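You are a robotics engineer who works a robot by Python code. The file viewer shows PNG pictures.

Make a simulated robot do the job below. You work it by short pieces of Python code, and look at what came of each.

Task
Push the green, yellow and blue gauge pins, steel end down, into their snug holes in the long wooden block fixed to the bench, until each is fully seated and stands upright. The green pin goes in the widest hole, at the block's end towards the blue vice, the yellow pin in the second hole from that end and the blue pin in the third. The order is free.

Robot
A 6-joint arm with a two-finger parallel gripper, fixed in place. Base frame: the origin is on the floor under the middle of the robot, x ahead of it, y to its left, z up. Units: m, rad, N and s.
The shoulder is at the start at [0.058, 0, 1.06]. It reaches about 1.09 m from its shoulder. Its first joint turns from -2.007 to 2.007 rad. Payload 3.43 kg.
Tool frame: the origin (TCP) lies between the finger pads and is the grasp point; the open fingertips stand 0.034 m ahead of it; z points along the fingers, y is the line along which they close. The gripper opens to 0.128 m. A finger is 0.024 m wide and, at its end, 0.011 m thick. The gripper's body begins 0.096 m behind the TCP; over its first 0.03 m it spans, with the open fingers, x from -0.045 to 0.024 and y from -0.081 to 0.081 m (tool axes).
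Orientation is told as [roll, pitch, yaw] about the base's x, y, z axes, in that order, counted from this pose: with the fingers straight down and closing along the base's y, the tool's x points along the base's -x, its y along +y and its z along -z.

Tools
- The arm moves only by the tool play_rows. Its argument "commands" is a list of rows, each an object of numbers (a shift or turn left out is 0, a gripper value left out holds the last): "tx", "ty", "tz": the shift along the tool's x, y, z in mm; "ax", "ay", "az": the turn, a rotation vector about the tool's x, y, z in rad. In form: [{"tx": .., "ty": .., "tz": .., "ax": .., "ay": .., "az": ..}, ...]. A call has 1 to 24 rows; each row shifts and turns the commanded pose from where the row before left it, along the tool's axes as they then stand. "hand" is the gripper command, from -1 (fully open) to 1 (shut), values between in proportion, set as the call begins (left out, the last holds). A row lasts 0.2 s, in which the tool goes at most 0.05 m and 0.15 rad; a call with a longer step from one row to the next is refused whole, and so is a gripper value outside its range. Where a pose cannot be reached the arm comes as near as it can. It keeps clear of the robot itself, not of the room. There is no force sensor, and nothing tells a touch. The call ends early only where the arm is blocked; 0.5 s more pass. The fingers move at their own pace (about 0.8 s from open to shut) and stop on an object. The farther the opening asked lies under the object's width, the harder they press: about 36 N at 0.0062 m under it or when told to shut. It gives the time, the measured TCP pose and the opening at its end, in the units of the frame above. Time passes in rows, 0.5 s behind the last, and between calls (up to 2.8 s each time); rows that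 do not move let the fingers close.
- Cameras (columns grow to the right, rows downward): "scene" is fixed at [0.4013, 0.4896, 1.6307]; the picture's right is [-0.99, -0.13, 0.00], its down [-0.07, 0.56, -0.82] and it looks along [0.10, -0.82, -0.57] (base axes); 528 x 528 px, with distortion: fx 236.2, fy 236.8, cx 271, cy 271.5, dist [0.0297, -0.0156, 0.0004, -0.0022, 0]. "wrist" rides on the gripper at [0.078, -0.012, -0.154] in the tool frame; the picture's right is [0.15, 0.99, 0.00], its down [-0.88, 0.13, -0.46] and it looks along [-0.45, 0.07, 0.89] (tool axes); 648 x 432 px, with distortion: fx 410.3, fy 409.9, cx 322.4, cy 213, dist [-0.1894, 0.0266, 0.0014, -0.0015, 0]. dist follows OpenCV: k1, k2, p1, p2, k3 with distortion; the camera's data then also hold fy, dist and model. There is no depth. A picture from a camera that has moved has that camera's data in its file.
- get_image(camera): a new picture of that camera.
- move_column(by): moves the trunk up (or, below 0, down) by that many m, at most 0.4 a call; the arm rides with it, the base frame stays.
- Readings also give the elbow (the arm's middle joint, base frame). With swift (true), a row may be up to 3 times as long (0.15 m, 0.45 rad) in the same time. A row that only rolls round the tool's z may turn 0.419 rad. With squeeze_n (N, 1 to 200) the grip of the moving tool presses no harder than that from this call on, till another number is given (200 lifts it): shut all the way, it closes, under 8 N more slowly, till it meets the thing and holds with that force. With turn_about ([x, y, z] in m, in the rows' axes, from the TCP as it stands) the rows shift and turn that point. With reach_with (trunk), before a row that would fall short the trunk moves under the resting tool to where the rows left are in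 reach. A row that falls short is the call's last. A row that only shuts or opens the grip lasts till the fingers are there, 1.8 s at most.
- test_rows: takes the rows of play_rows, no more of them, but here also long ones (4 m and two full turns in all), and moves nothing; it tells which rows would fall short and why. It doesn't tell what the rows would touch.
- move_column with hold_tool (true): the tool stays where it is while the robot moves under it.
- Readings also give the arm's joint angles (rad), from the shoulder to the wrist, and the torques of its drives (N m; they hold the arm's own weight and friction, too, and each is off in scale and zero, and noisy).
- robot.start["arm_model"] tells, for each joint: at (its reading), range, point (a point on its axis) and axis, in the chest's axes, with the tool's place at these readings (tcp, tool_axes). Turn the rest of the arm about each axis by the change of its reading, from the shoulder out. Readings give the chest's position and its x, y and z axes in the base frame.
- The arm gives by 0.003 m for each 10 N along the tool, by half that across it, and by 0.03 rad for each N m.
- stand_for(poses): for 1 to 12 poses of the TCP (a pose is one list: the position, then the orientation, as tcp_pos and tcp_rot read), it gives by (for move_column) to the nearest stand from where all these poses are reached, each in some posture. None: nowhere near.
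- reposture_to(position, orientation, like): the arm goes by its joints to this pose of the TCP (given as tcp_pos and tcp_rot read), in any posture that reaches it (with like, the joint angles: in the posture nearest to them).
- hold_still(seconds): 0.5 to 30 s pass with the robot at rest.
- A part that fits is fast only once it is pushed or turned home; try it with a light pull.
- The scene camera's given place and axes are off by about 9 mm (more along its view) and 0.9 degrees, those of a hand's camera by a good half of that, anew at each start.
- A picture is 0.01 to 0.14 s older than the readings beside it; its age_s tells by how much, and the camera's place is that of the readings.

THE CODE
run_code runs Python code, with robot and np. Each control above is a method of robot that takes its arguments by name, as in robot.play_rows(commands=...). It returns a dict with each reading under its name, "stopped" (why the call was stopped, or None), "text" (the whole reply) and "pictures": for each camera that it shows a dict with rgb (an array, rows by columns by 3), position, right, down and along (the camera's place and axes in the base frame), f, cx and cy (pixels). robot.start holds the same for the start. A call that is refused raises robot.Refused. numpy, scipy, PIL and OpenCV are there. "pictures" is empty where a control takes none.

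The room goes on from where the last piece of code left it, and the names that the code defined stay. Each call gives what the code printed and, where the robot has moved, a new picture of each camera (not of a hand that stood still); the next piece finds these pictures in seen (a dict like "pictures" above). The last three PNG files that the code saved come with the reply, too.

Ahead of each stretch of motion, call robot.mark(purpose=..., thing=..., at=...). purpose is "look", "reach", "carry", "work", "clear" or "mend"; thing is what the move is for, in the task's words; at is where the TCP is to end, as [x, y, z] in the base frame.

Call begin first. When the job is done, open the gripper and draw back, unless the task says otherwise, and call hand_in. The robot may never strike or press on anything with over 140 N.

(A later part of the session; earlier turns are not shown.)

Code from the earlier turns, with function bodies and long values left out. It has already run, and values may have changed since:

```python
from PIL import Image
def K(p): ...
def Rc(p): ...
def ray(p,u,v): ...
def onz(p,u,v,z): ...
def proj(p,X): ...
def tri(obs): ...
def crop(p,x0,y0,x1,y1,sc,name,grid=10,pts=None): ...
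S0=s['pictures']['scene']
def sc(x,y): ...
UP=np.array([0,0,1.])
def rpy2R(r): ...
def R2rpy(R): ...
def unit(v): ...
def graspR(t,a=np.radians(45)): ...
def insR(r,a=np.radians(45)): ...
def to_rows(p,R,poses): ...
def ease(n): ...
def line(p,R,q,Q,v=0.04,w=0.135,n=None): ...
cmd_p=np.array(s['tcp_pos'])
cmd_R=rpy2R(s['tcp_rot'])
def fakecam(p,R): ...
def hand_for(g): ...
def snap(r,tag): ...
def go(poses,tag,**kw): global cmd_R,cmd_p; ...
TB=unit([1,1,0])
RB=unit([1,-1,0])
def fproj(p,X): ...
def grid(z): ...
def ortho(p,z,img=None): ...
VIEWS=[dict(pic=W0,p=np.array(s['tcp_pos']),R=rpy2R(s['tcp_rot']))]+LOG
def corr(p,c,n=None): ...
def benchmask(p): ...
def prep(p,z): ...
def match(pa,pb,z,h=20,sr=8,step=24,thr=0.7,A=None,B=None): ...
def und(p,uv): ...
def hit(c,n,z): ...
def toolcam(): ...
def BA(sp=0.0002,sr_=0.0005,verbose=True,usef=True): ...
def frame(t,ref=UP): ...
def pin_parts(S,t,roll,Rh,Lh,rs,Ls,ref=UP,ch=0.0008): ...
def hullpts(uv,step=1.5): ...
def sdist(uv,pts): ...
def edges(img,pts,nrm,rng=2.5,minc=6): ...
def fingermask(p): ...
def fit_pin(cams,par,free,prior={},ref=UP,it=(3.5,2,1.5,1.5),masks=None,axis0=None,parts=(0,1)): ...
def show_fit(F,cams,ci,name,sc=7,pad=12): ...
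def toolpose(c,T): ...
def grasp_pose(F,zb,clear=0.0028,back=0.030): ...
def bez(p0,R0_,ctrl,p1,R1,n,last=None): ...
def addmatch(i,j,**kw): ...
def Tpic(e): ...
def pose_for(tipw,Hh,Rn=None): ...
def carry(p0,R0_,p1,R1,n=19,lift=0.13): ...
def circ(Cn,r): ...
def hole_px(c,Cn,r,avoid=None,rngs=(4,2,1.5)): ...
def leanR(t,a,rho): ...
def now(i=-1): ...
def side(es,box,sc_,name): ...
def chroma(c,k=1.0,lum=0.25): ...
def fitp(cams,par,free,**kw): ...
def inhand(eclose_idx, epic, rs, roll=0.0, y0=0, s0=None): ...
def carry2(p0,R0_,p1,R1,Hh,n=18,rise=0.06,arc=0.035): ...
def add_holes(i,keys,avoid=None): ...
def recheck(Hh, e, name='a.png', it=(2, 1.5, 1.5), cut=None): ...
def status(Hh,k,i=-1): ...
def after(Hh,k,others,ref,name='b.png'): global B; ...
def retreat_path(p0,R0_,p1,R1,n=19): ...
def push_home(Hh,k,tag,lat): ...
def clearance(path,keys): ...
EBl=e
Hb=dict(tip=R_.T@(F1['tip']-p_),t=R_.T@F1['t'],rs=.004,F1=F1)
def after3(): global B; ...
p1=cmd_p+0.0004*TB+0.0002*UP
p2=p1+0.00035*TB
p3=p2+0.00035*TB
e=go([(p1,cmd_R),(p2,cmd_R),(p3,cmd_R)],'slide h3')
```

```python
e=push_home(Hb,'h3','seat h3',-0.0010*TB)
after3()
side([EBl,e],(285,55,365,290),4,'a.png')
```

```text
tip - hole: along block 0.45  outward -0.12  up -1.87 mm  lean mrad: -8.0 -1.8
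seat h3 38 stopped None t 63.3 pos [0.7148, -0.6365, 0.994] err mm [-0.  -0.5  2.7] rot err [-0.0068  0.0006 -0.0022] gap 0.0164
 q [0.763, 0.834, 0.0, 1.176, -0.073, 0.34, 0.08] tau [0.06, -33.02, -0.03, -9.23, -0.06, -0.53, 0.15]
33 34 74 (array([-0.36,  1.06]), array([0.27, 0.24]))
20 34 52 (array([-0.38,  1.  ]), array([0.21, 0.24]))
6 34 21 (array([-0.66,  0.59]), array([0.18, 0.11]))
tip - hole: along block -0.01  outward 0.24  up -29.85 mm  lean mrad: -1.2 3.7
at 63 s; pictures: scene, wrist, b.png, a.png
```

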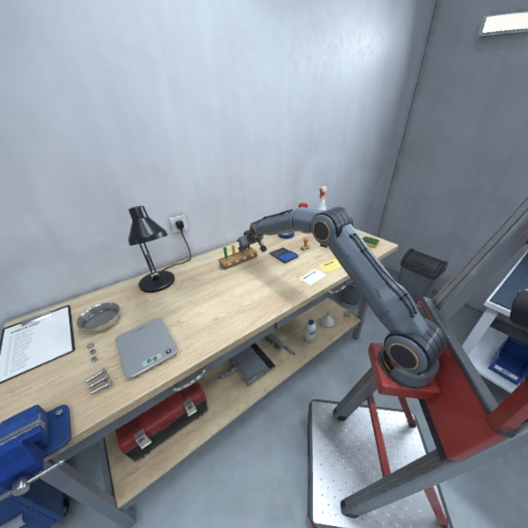

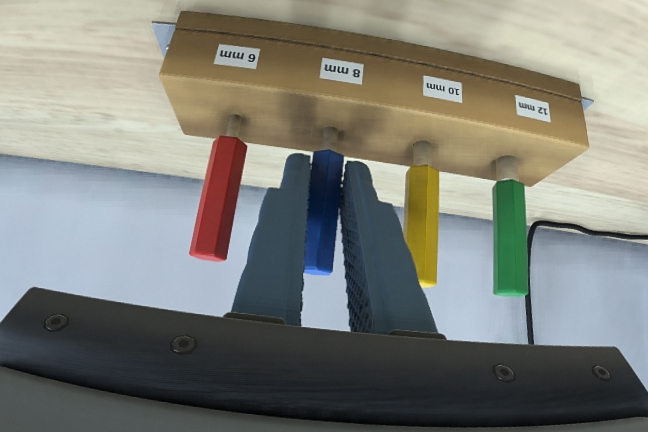

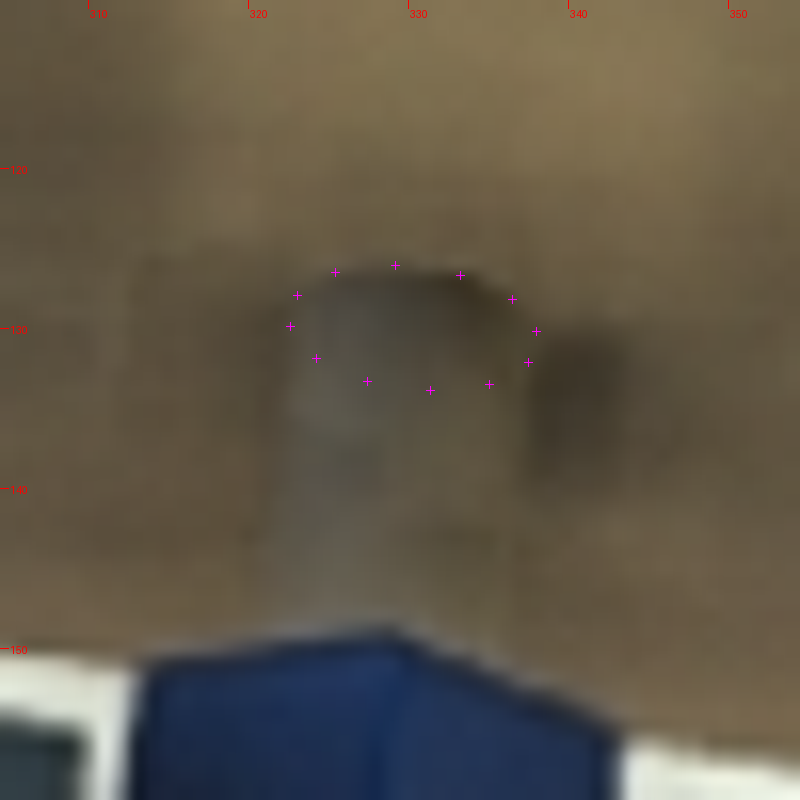

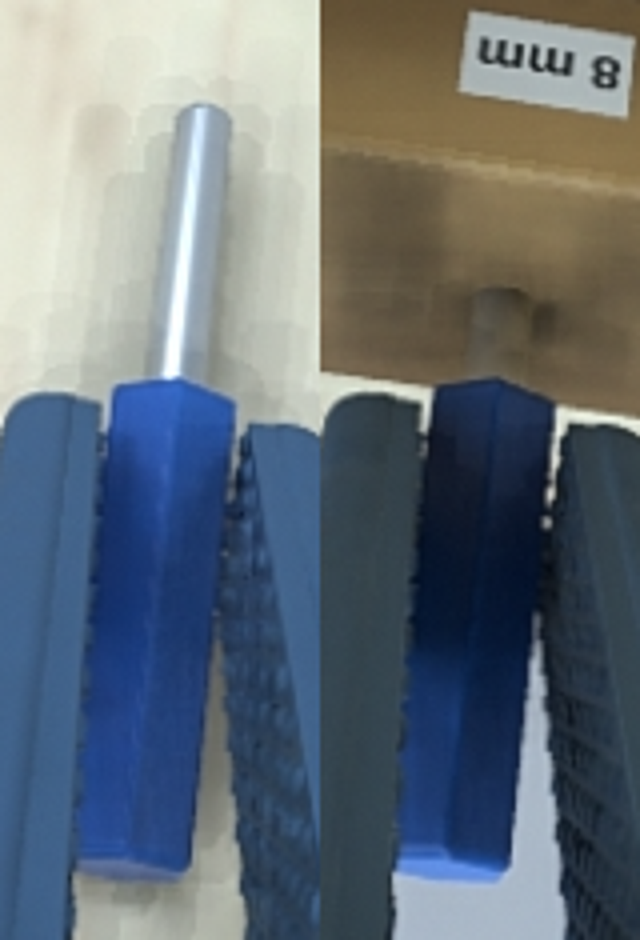

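```python
pe=cmd_p-0.10*RB+0.07*UP
robot.mark(purpose='clear',thing='blue gauge pin',at=pe.tolist())
e=go([(cmd_p+0.003*UP,cmd_R)],'release b',hand=hand_for(0.033))
if e['gap']>0.028:
    e=go(line(cmd_p,cmd_R,pe,cmd_R,n=5),'back'); VIEWS.append(e)
    i=len(VIEWS)-1; addmatch(6,i,h=16,step=16); addmatch(20,i,h=16,step=16); addmatch(i-1,i,h=16,step=16)
    B=BA(sp=0.0005,sr_=0.001,verbose=False); c=B['C'][-1]
    HH=[B['X']['h1'],B['X']['h2'],B['X']['h3'],B['X']['h3']+(B['X']['h3']-B['X']['h1'])/2]
    pts=np.concatenate([fproj(c,circ(h+z_*UP,.009))[::6] for h in HH for z_ in (.015,.075)])
    x0,y0=np.maximum(pts.min(0)-35,0).astype(int); x1,y1=(pts.max(0)+25).astype(int)
    crop(c,x0,y0,x1,y1,5,'a.png',grid=0,pts=pts)
    Image.fromarray(c['rgb'][y0:y1,x0:x1][::-1,::-1]).resize(((x1-x0)*4,(y1-y0)*4),Image.BICUBIC).save('b.png')
```

```text
release b 39 stopped None t 64.0 pos [0.7155, -0.6359, 0.992] err mm [ 0.7  0.1 -2.3] rot err [-0.0068  0.0006 -0.0022] gap 0.0335
 q [0.761, 0.836, 0.0, 1.176, -0.075, 0.339, 0.082] tau [0.2, -38.13, -0.09, -12.04, 0.04, -1.0, 0.1]
back 40 stopped None t 65.4 pos [0.6435, -0.5651, 1.0593] err mm [-0.6  0.1 -2. ] rot err [-0.008   0.0004 -0.0029] gap 0.0335
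 q [0.759, 0.527, 0.0, 1.546, -0.098, 0.274, 0.106] tau [0.02, -30.34, -0.08, -11.81, 0.01, -1.05, 0.14]
6 35 114 (array([-0.94, -0.21]), array([0.28, 0.22]))
20 35 123 (array([-0.9 , -0.38]), array([0.89, 0.3 ]))
34 35 93 (array([ 1.09, -0.57]), array([1.04, 0.26]))
at 65 s; pictures: scene, wrist, a.png, b.png
```

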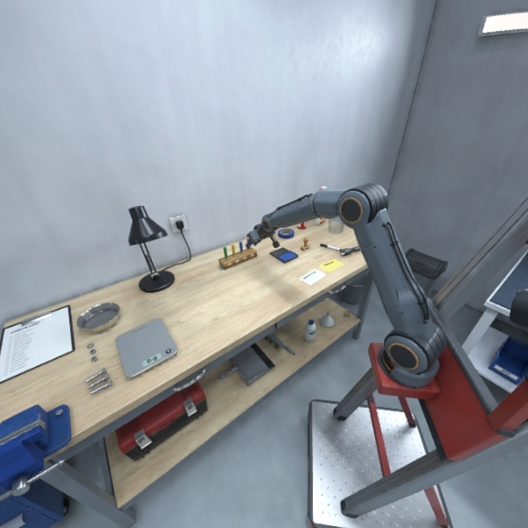

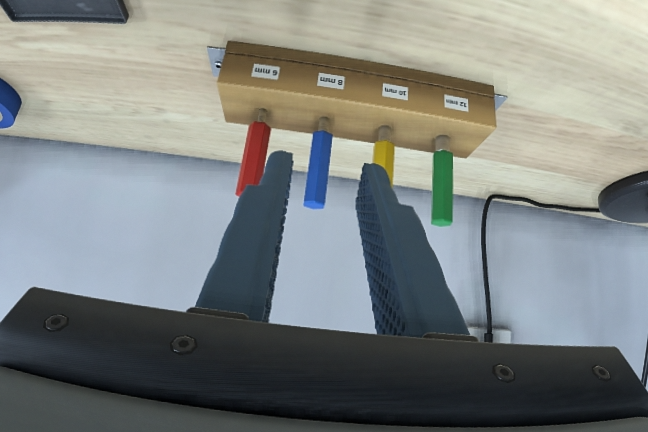

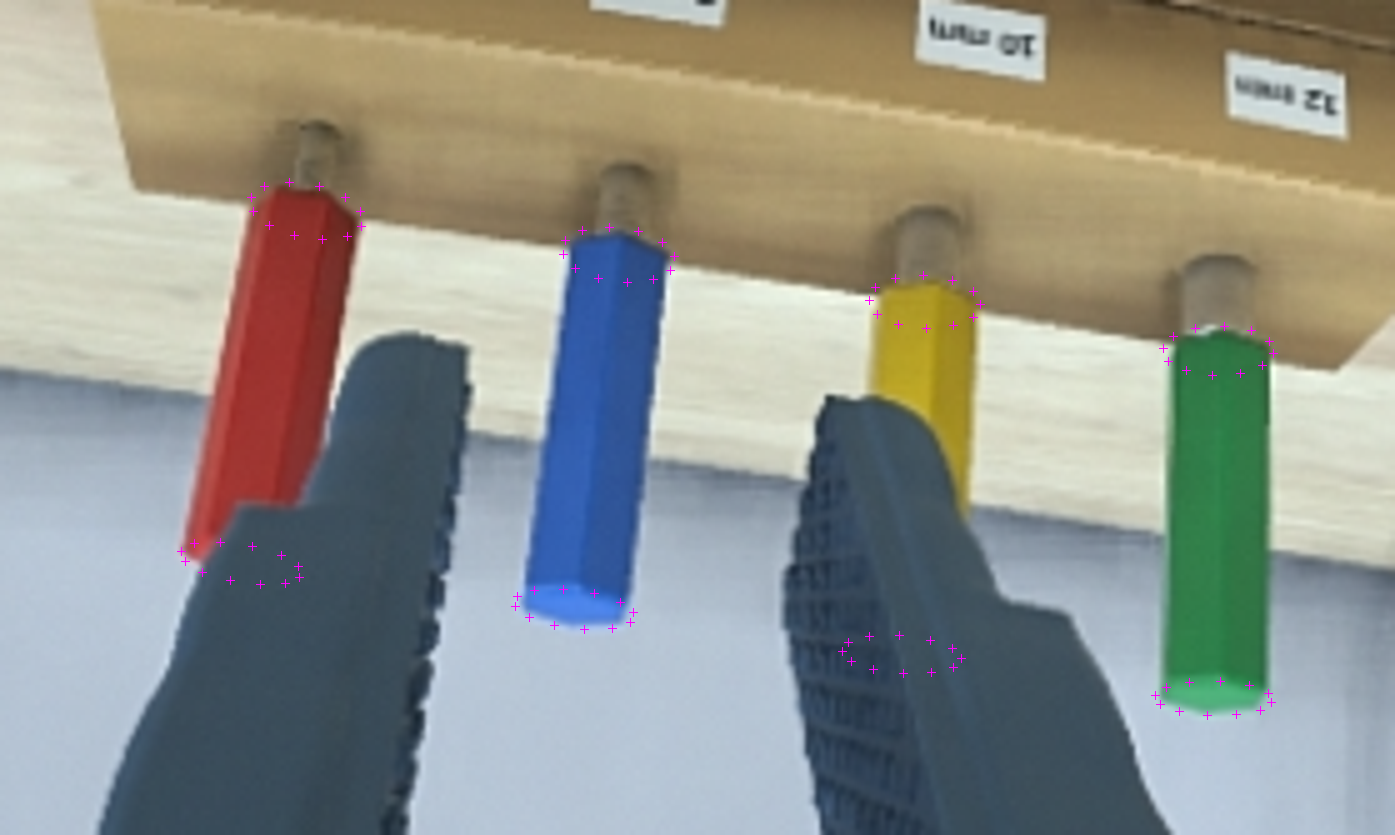

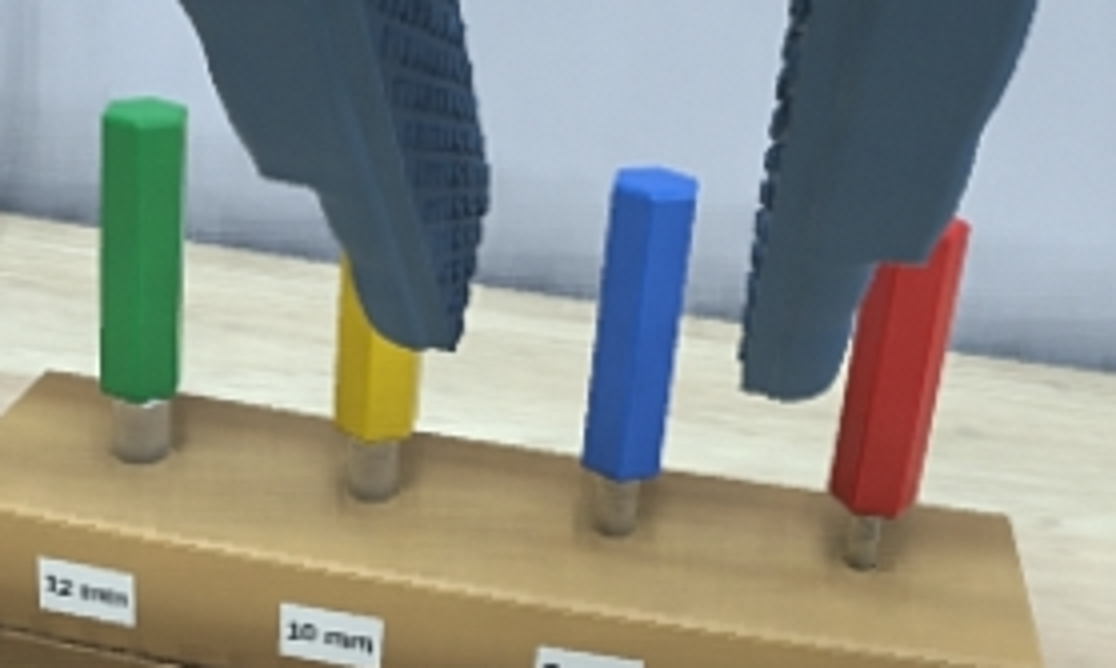

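```python
pe=cmd_p-0.04*RB+0.04*UP
robot.mark(purpose='clear',thing='blue gauge pin',at=pe.tolist())
e=go(line(cmd_p,cmd_R,pe,cmd_R,n=3),'clear',hand=-1.0)
S2=robot.get_image(camera='scene')['pictures']['scene']
Image.fromarray(np.concatenate([S0['rgb'][180:400,70:400],S2['rgb'][180:400,70:400]],0)).resize((990,1320),Image.BICUBIC).save('a.png')
```

```text
clear 41 stopped None t 67.0 pos [0.6146, -0.536, 1.1007] err mm [-1.2  1.  -0.6] rot err [-0.0063  0.0042 -0.0024] gap 0.1279
 q [0.756, 0.403, 0.0, 1.634, -0.098, 0.318, 0.106] tau [0.32, -27.41, -0.08, -11.96, 0.01, -1.13, 0.14]
at 67 s; pictures: scene, wrist, a.png
```

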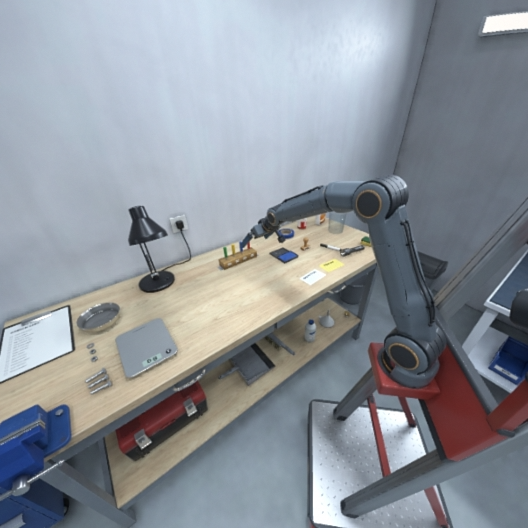

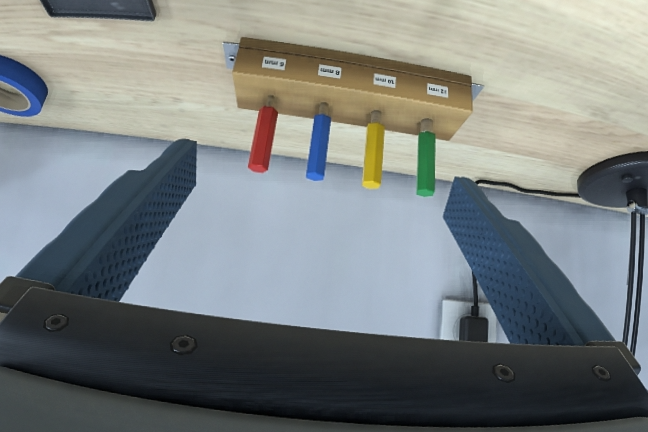

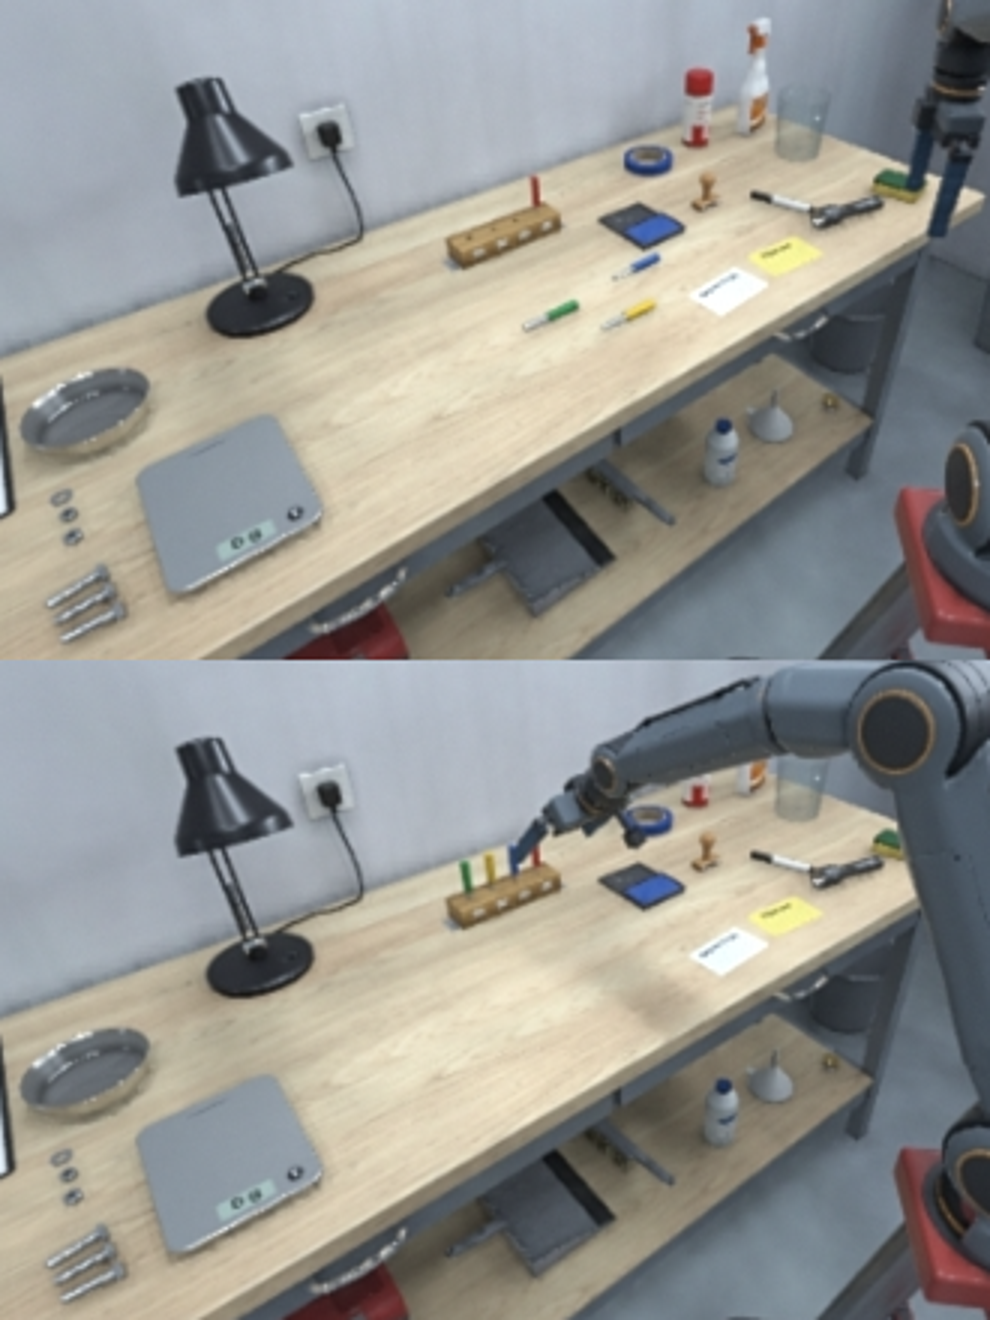

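Request:
hand_in()

```text
Handed in.
```

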